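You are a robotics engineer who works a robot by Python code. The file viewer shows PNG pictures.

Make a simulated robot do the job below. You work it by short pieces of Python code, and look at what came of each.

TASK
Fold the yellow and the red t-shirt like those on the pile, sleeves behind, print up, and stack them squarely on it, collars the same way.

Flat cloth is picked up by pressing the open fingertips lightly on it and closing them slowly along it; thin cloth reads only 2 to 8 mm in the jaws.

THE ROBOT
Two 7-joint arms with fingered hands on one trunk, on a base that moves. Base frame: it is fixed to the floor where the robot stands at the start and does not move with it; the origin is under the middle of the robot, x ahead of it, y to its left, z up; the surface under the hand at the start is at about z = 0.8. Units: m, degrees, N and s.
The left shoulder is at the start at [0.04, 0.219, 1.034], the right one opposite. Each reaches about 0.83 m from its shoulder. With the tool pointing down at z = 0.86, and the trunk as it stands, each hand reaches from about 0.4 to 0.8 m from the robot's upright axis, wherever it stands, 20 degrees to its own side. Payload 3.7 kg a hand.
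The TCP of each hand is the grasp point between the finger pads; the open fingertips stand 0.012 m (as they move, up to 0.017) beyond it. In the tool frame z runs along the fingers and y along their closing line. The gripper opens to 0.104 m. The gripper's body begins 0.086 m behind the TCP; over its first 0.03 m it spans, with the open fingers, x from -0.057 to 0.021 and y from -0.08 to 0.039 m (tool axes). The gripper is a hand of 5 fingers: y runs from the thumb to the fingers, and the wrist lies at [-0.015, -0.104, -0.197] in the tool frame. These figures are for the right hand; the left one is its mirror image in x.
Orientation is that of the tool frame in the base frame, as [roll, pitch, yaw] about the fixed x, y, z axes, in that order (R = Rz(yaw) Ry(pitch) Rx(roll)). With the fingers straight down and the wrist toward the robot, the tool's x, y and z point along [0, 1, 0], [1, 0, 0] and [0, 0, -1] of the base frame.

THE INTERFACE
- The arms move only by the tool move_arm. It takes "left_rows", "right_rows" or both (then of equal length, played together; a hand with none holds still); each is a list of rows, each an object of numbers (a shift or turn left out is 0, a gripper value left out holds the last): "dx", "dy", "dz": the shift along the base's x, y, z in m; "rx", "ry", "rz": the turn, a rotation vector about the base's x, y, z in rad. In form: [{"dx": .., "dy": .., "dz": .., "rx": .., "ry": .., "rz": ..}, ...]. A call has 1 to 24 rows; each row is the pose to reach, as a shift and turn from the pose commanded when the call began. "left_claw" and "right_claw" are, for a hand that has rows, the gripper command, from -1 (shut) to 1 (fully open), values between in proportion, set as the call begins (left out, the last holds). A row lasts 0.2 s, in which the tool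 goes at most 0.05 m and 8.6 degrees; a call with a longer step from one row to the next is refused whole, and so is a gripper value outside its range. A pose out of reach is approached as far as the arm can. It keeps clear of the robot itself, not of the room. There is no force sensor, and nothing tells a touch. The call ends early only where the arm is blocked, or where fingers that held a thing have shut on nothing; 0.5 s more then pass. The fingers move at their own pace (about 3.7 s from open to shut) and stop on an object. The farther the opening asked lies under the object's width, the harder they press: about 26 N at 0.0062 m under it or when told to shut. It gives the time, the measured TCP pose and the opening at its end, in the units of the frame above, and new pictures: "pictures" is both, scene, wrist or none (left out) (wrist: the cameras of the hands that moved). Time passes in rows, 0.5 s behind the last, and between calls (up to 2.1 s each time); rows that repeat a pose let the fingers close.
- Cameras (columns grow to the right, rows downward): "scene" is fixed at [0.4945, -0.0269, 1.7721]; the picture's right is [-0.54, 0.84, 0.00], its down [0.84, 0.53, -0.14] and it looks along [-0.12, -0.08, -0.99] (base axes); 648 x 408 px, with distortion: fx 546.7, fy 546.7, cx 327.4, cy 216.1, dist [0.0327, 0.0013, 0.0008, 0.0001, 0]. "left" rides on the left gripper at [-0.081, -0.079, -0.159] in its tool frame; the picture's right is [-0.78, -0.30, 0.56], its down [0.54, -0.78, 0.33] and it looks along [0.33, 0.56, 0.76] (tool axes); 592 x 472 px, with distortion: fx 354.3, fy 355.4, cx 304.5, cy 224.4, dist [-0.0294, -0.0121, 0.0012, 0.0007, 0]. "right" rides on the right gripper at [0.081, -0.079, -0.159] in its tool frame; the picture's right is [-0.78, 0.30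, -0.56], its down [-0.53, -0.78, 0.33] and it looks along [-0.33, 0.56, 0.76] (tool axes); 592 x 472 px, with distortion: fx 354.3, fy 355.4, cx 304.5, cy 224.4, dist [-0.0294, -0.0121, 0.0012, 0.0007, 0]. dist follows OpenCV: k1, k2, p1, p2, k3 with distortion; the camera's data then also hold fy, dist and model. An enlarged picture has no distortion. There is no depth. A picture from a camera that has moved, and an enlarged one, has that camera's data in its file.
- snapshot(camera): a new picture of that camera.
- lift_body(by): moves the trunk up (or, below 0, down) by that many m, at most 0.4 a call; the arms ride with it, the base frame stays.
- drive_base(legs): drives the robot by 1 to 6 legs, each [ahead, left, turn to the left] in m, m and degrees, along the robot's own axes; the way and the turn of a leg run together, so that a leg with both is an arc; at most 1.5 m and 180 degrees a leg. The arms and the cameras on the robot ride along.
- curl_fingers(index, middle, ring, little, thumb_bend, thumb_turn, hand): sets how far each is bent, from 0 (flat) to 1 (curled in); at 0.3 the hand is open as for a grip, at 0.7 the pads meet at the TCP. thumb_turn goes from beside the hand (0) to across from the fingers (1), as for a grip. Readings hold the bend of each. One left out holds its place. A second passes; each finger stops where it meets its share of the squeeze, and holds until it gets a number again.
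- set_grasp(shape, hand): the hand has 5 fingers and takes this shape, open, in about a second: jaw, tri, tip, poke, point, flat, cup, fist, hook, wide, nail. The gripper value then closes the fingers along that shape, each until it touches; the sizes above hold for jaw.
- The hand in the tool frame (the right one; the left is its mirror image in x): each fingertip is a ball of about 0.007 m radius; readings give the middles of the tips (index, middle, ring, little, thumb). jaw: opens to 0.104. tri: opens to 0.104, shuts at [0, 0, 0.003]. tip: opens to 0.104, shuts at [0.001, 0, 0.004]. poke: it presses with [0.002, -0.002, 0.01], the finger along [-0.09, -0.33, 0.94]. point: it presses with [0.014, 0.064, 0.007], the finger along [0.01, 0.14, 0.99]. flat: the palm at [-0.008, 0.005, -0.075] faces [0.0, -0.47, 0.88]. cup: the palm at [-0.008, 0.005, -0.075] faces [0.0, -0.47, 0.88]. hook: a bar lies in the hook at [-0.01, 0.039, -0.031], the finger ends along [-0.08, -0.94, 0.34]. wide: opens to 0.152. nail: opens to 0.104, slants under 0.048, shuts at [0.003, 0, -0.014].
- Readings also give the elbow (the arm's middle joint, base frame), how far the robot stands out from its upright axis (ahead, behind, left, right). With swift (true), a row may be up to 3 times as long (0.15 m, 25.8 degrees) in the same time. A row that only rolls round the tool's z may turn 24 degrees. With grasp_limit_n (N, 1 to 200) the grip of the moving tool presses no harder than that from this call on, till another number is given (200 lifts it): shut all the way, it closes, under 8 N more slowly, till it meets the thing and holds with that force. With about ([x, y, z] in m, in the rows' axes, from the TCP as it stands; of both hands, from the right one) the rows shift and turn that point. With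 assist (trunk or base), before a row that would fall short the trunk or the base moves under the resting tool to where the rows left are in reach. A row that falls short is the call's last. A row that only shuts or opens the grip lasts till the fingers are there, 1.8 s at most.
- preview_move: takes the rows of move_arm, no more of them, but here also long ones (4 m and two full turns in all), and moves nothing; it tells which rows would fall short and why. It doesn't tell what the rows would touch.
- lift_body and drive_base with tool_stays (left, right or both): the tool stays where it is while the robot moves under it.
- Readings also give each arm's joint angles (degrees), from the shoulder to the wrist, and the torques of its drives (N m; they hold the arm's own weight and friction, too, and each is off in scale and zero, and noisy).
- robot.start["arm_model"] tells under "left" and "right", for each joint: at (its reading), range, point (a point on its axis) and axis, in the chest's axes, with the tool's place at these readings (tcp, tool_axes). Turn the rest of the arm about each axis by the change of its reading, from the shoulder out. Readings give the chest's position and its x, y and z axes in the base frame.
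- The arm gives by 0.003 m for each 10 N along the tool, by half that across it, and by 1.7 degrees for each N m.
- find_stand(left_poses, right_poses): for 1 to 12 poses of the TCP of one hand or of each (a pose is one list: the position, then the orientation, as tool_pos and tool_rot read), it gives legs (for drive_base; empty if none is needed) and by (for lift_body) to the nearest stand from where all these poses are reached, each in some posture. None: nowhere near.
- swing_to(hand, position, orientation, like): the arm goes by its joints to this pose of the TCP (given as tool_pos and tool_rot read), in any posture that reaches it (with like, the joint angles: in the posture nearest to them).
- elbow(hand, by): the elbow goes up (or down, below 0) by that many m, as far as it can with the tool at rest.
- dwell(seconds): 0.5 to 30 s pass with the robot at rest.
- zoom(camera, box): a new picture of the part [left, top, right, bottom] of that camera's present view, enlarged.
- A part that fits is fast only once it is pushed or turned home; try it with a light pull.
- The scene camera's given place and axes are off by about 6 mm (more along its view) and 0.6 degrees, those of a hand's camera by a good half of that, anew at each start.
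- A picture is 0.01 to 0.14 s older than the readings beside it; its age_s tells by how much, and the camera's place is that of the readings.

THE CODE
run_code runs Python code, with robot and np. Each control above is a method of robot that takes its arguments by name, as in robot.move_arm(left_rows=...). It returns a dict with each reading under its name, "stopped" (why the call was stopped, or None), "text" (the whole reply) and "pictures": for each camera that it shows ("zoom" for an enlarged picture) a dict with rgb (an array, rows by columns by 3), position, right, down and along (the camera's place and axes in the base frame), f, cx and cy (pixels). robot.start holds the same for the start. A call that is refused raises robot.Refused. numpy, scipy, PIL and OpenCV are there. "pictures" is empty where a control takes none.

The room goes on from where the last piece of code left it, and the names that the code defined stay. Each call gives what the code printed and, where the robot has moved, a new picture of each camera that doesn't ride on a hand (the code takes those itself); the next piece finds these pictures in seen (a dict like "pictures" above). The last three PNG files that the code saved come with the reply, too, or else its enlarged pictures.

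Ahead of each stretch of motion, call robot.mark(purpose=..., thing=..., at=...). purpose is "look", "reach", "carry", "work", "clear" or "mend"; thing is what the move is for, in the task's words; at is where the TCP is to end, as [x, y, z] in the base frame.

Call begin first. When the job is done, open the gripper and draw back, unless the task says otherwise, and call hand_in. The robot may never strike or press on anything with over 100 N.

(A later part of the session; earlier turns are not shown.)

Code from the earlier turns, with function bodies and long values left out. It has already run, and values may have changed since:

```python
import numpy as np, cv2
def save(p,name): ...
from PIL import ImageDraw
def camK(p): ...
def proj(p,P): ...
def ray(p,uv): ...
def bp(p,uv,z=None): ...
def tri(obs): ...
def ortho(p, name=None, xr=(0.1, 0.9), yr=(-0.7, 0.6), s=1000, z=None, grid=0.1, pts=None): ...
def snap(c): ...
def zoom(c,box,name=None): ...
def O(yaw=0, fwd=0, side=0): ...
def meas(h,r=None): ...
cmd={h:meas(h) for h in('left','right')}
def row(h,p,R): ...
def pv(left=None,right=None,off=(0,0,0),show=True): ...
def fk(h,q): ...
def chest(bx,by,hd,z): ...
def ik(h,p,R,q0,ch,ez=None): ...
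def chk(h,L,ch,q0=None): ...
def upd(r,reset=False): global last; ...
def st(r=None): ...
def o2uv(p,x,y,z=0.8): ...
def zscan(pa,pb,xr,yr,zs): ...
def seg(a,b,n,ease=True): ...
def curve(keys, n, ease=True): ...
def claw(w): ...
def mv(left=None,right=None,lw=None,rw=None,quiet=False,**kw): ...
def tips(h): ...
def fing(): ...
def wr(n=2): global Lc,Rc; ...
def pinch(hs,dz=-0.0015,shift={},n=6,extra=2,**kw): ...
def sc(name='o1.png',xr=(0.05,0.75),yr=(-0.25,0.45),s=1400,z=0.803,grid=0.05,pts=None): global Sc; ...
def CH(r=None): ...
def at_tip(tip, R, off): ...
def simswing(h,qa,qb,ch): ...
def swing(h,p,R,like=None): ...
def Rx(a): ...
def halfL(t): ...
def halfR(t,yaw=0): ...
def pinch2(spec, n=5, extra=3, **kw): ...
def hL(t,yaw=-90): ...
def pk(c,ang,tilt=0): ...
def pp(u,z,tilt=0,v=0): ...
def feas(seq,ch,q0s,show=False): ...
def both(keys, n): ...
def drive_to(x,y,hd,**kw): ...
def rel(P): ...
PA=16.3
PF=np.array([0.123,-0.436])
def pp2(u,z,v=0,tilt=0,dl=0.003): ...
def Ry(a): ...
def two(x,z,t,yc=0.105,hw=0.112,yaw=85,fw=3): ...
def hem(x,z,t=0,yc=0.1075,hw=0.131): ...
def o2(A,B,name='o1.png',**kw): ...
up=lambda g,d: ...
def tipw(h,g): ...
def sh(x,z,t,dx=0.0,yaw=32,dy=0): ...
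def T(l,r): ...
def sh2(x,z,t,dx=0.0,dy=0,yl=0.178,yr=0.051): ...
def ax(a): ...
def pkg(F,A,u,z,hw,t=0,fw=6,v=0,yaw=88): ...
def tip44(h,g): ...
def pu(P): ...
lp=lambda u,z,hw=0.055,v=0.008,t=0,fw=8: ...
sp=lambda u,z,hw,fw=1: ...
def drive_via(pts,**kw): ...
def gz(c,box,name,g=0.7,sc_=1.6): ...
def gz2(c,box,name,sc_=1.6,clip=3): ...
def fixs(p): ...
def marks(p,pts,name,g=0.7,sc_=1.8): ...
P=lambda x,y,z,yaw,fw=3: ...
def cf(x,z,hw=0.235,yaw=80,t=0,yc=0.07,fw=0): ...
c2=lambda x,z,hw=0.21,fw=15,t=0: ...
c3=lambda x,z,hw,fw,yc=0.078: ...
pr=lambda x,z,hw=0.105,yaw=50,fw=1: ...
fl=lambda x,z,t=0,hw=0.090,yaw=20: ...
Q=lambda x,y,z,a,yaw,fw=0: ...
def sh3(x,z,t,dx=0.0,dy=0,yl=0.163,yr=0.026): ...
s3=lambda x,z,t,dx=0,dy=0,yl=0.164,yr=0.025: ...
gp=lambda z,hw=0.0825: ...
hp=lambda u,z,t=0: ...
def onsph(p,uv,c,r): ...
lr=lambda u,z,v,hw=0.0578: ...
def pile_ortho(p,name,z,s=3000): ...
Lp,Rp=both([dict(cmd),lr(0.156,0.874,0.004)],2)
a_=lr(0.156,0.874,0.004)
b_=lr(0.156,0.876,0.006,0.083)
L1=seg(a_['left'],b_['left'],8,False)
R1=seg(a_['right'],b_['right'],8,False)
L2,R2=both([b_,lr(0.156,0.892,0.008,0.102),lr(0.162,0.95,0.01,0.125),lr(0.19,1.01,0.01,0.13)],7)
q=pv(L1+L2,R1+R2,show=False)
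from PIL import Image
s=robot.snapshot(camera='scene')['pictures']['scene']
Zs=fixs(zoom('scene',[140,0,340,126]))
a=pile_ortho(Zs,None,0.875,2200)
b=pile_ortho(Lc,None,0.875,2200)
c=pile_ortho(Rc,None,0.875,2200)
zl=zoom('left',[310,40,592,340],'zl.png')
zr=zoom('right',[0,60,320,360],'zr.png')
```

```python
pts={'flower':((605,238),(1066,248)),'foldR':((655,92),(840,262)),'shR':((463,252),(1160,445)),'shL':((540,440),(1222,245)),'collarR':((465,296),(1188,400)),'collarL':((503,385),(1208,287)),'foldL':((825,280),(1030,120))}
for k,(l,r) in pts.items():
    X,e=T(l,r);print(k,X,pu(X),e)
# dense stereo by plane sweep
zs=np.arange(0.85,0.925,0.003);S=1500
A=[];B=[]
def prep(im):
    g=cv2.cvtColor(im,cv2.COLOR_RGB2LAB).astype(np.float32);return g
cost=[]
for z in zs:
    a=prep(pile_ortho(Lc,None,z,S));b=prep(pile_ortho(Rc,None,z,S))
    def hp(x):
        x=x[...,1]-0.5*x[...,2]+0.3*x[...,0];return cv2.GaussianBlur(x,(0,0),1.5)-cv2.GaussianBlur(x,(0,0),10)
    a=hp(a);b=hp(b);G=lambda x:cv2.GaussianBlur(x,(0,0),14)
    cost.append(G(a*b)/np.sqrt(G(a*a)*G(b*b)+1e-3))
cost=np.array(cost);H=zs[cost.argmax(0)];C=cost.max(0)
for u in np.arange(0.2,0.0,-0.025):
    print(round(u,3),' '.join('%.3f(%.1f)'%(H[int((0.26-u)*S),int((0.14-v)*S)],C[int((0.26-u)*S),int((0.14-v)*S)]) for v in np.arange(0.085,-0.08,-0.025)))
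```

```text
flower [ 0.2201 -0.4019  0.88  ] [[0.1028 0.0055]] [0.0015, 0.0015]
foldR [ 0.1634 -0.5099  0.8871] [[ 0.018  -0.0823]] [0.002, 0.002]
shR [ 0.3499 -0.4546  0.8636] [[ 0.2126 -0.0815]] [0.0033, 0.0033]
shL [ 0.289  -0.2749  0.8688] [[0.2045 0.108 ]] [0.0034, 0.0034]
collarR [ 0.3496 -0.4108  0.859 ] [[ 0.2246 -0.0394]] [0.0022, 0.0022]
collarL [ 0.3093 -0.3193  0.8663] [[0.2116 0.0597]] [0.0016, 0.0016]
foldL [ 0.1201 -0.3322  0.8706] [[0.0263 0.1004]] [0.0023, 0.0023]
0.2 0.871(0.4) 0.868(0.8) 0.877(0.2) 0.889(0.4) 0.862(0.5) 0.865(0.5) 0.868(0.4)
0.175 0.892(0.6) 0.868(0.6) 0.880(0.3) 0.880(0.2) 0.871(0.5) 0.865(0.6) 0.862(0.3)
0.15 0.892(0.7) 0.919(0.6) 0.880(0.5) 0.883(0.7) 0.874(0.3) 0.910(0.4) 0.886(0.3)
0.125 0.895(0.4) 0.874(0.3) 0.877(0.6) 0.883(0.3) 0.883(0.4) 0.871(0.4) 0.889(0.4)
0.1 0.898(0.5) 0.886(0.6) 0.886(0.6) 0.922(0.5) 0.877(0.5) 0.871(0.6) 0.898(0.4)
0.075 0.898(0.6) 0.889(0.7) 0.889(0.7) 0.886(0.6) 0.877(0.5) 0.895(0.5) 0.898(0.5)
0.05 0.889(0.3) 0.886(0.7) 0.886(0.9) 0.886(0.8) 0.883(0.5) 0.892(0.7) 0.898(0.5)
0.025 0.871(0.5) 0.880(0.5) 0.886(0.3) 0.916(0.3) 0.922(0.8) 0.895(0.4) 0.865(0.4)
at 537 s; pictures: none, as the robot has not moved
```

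```python
def patp(z):
    return {'left':lp(0.105,z,0.093,0.011,0,1)['left'],'right':lp(0.055,z,0.095,0.011,0,1)['right']}
K=patp(0.876)
a_,b_=ax(PA)
for h in('left','right'):
    p,R=K[h];m=1 if h=='right' else -1
    tp=np.array([[0.006*m,0.031,0.006],[-0.011*m,0.031,0.007],[-0.028*m,0.032,0.003],[0,-0.032,0.005]])
    W=p+R.apply(tp);print(h,np.c_[pu(W),np.round(W[:,2],3)])
Lp,Rp=both([dict(cmd),patp(0.935),patp(0.876)],9)
q=pv(Lp,Rp,show=False);print(q['text'][:400])
```

```text
left [[0.1001 0.0727 0.871 ]
 [0.1171 0.0733 0.87  ]
 [0.1341 0.0729 0.874 ]
 [0.1039 0.1359 0.87  ]]
right [[ 0.0501 -0.0527  0.871 ]
 [ 0.0671 -0.0533  0.87  ]
 [ 0.0841 -0.0529  0.874 ]
 [ 0.0539 -0.1159  0.87  ]]
every row is in reach
left fingertips at the last pose, as now bent (base frame): [[0.199, -0.339, 0.872], [0.215, -0.334, 0.872], [0.231, -0.33, 0.875], [0.245, -0.327, 0.888], [0.184, -0.276, 0.872]]
right fingertips at the last pose, as now bent (base frame): [[0.186, -0.474, 0.873], [0.203, -0.47, 0.873], [0.219, -0.465, 0.877], [0.233, -0.459, 0.889], [0.207, -0.53, 0.873]]
at 537 s; pictures: scene
```

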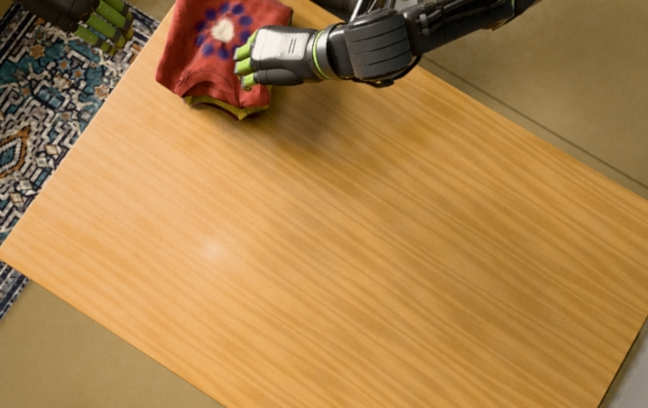

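```python
robot.mark(purpose='work',thing='red t-shirt',at=[float(x) for x in patp(0.876)['right'][0]])
L2,R2=both([patp(0.876),patp(0.93)],3)
mv(Lp+[Lp[-1]]+L2,Rp+[Rp[-1]]+R2)
wr()
fin=lp(0.16,1.03,0.22,0.01)
Lq,Rq=both([dict(cmd),lp(0.11,0.99,0.14,0.01,0,4),fin],8)
q=pv(Lq,Rq,show=False);print(q['text'][:200])
```

```text
t 540.2 stopped None base [-0.2488, -0.4511, 13.8] chest [-0.2437, -0.4506, 1.104]
  left [0.1948, -0.3068, 0.9297] [179.0, 0.0, 18.2] w 0.0486 cmd [ 0.1946 -0.3067  0.93  ] q [77.6, 34.1, -68.9, 97.4, 97.5, -70.5, -25.9] elb [-0.0362, -0.0069, 1.053]
  right [0.1988, -0.5005, 0.9312] [179.0, -0.1, -165.9] w 0.0443 cmd [ 0.1994 -0.5012  0.93  ] q [76.0, 54.4, -67.3, 106.6, 109.9, -73.9, -41.2] elb [0.093, -0.8482, 1.0639]
every row is in reach
left fingertips at the last pose, as now bent (base frame): [[0.216, -0.203, 1.03], [0.232, -0.198, 1.03], [0.249, -0.193, 1.033], [0.262, -0.189, 1.047], [0.202, -0.14, 1.022]]
at 540 s; pictures: scene, w.png
```

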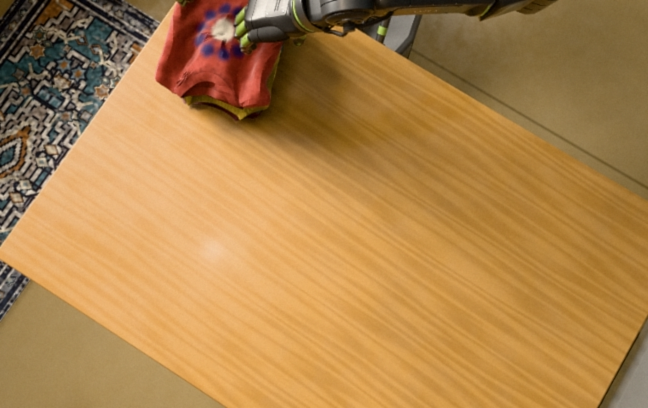

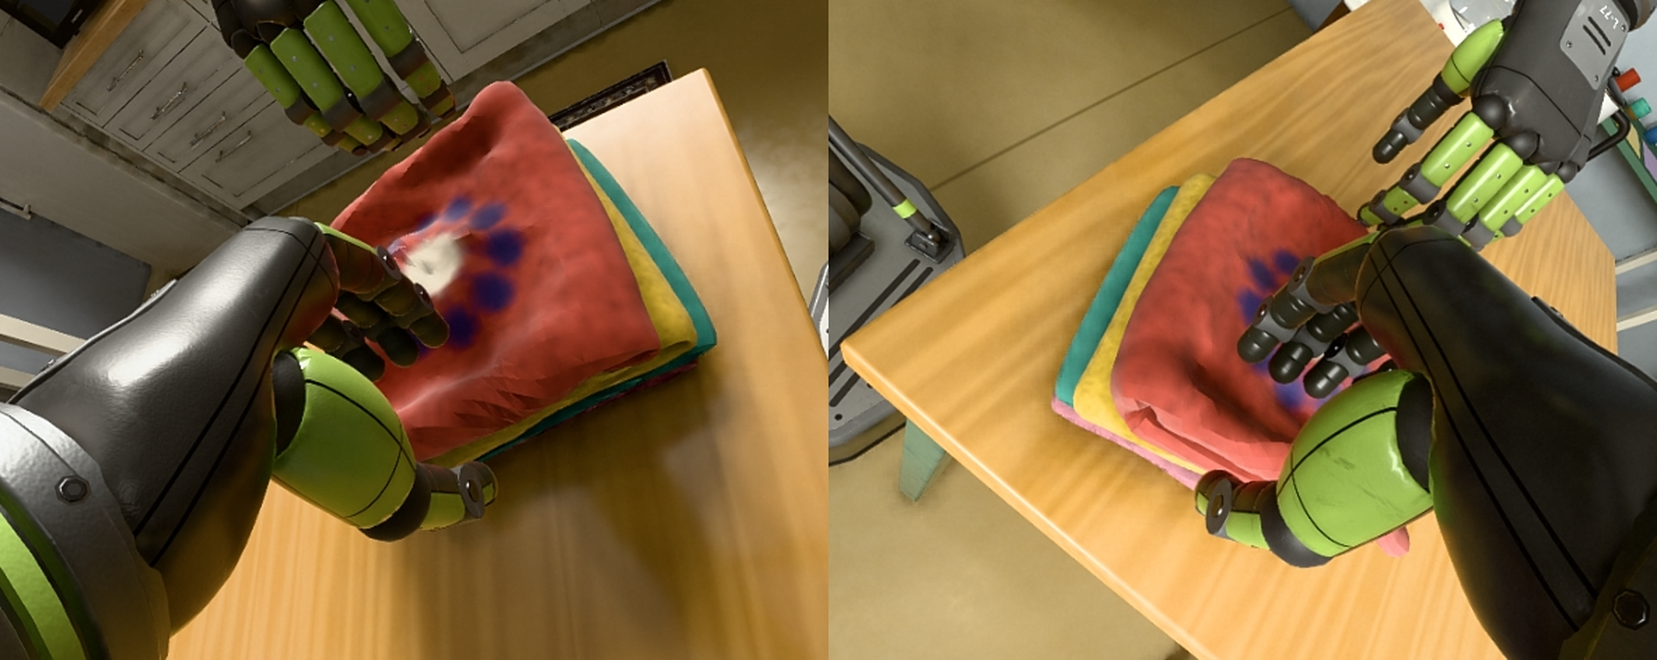

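```python
pts={'tealL':((714,340),(1174,188)),'tealR':((572,141),(1057,390)),'yelL':((695,340),(1198,176)),'redL':((660,348),(1235,160)),'redR':((510,84),(1116,392))}
for k,(l,r) in pts.items():
    X,e=T(l,r);print(k,X,pu(X),e)
def po(p,z,s=1800):
    u=0.26-(np.arange(int(0.32*s))+.5)/s;v=0.14-(np.arange(int(0.27*s))+.5)/s;V,U=np.meshgrid(v,u);a,b=ax(PA)
    XY=np.array(PF)+U.reshape(-1,1)*a+V.reshape(-1,1)*b;uv=proj(p,np.c_[XY,np.full(len(XY),z)]).astype(np.float32)
    im=cv2.remap(np.ascontiguousarray(p['rgb']),uv[:,0].reshape(U.shape),uv[:,1].reshape(U.shape),cv2.INTER_CUBIC);I=Image.fromarray(im);D=ImageDraw.Draw(I)
    D.rectangle([(0.14-0.096)*s,(0.26-0.215)*s,(0.14+0.077)*s,(0.26-0.002)*s],outline=(0,255,255));return np.array(I)
Zs=fixs(zoom('scene',[140,0,340,126]))
Image.fromarray(np.vstack([np.hstack([po(p,z) for p in(Zs,Lc,Rc)]) for z in(0.83,0.87)])).save('o.png')
print(pu(Lc['position']),Lc['position'],pu(Rc['position']),Rc['position'])
```

```text
tealL [ 0.1002 -0.3444  0.8203] [[0.0038 0.0943]] [0.0012, 0.0012]
tealR [ 0.1454 -0.5056  0.8175] [[ 0.002  -0.0731]] [0.0008, 0.0008]
yelL [ 0.1071 -0.3394  0.841 ] [[0.0119 0.0972]] [0.001, 0.001]
redL [ 0.1186 -0.3303  0.8676] [[0.0254 0.1027]] [0.0001, 0.0001]
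redR [ 0.1623 -0.5105  0.8804] [[ 0.0168 -0.0825]] [0.0, 0.0]
[[0.0221 0.1827]] [ 0.0929 -0.2544  1.0867] [[-0.029  -0.1606]] [ 0.1402 -0.5983  1.0893]
at 540 s; pictures: o.png
```

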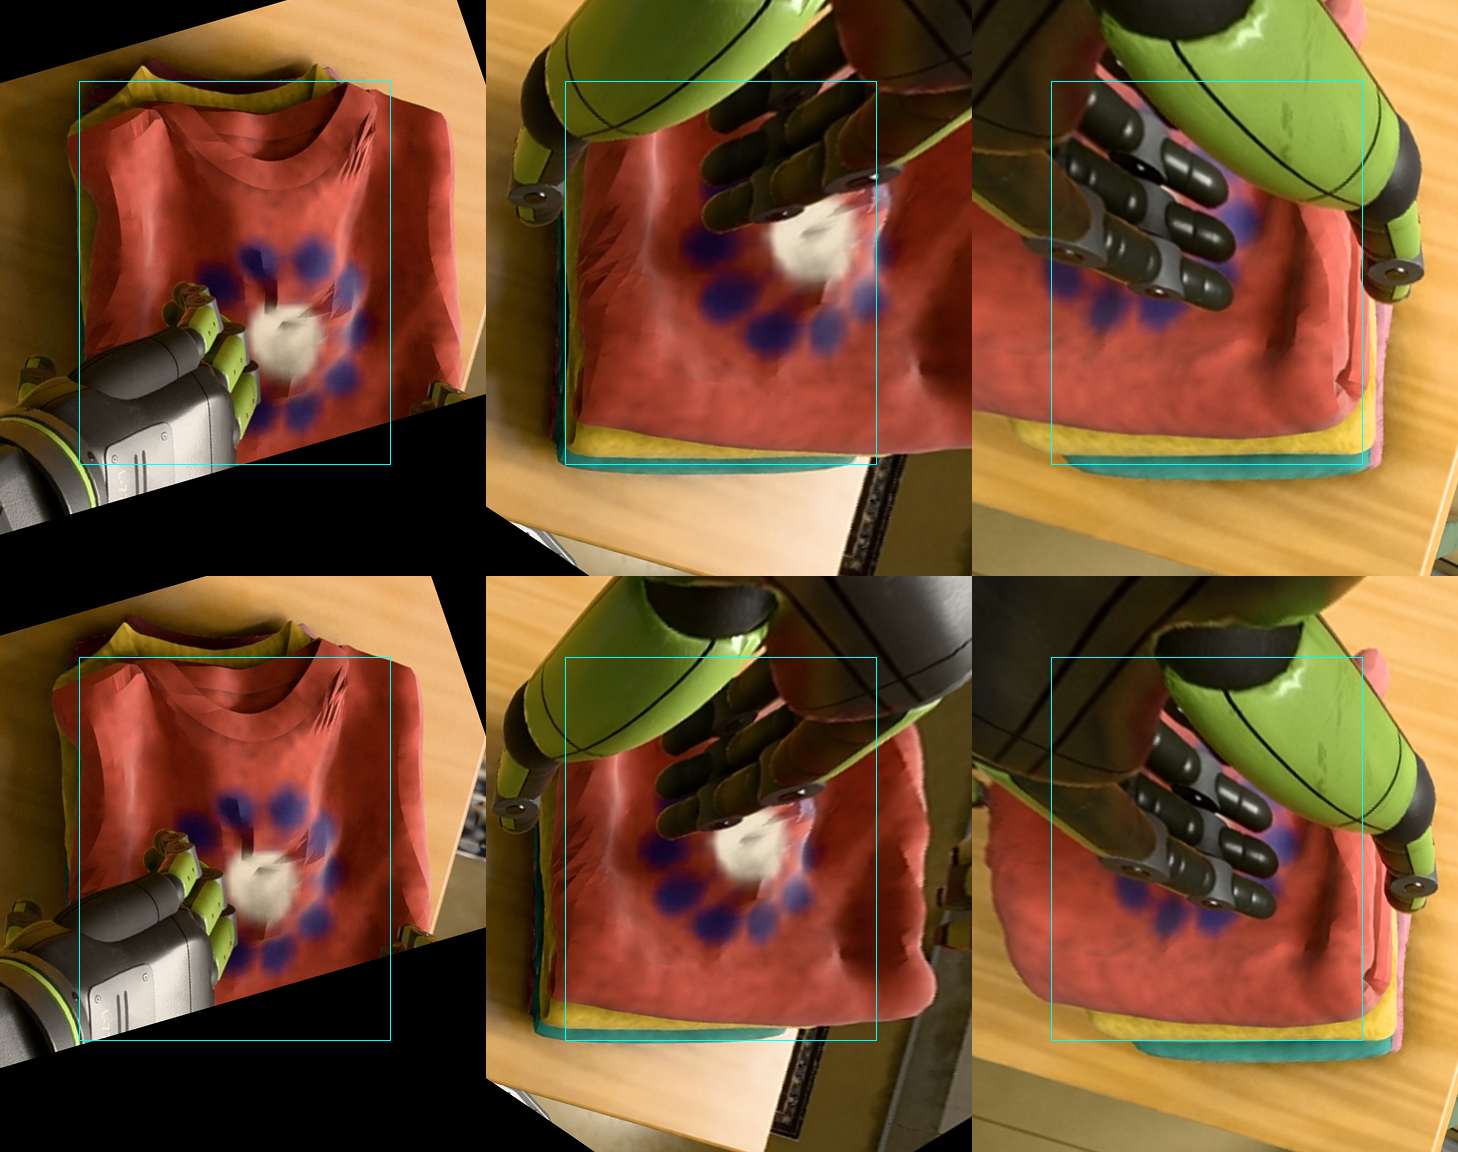

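```python
robot.mark(purpose='clear',thing='red t-shirt',at=[float(x) for x in fin['right'][0]])
Lq,Rq=both([dict(cmd),lp(0.11,0.99,0.14,0.01,0,4),fin],10)
mv(Lq,Rq,0.104,0.104)
wr()
Zs=fixs(zoom('scene',[140,0,340,126]))
Image.fromarray(Zs['rgb']).resize((1296,822),Image.LANCZOS).save('z.png')
Image.fromarray(np.hstack([po(p,0.872,2000) for p in(Zs,Lc,Rc)])).save('o.png')
```

```text
t 542.6 stopped None base [-0.2488, -0.4511, 13.8] chest [-0.243, -0.4504, 1.1037]
  left [0.2123, -0.1705, 1.0301] [171.9, 0.2, 18.3] w 0.0967 cmd [ 0.212  -0.1703  1.03  ] q [83.4, 43.5, -58.0, 80.6, 114.0, -85.4, -45.2] elb [-0.0729, 0.029, 1.087]
  right [0.3357, -0.592, 1.0308] [172.1, 0.0, -165.7] w 0.1029 cmd [ 0.3355 -0.5927  1.03  ] q [88.3, 46.0, -61.7, 59.7, 119.3, -99.2, -67.4] elb [0.1221, -0.809, 1.1072]
at 544 s; pictures: scene, w.png, z.png, o.png
```

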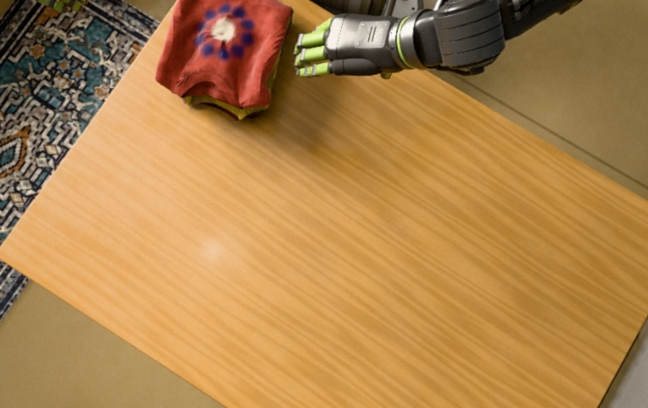

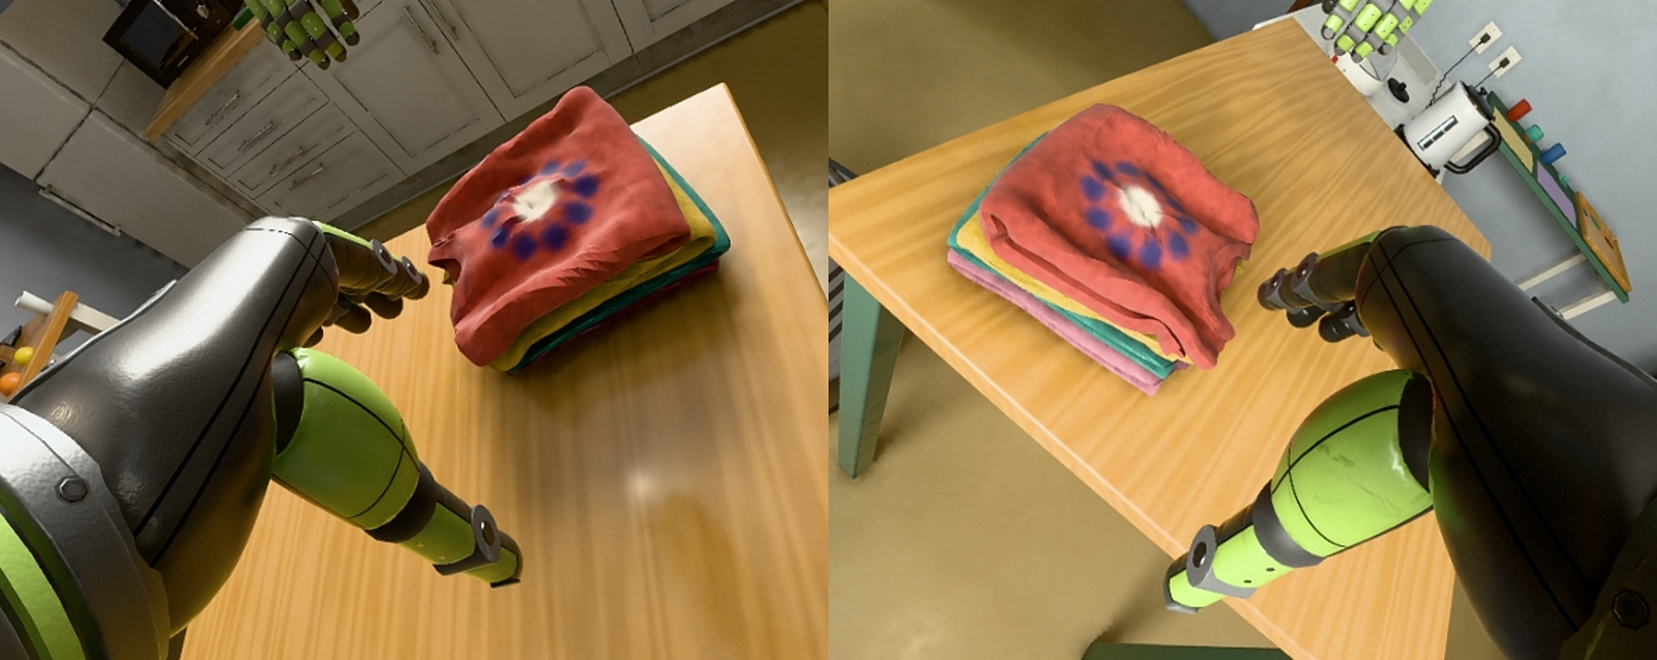

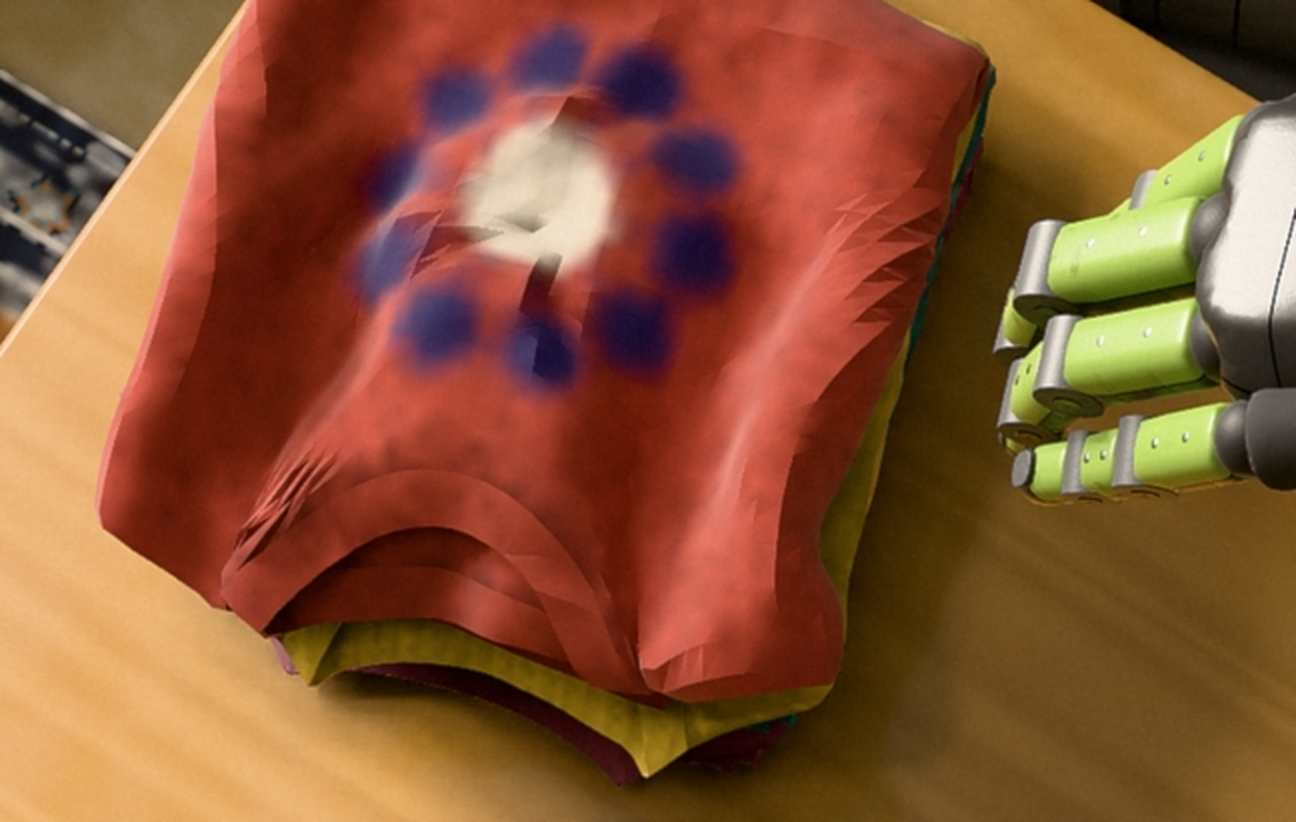

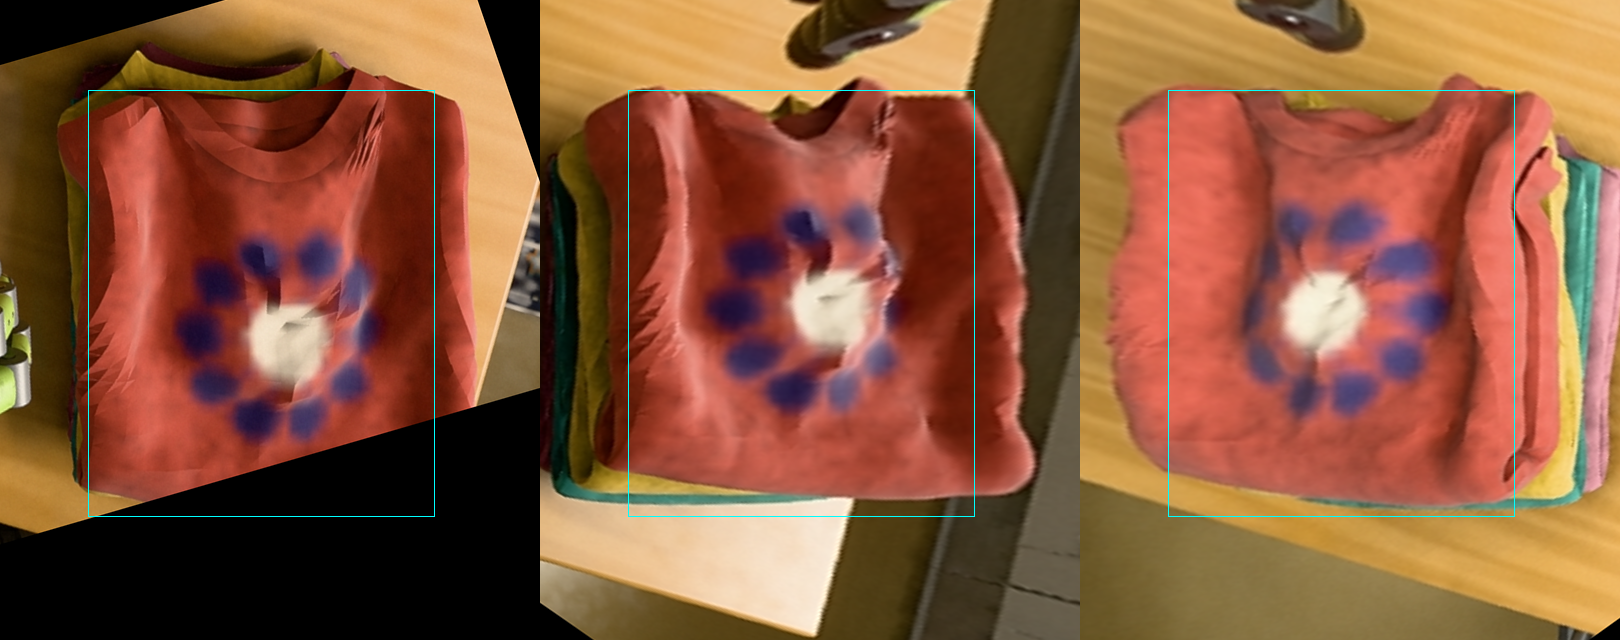

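Request:
hand_in()

```text
Handed in.
```

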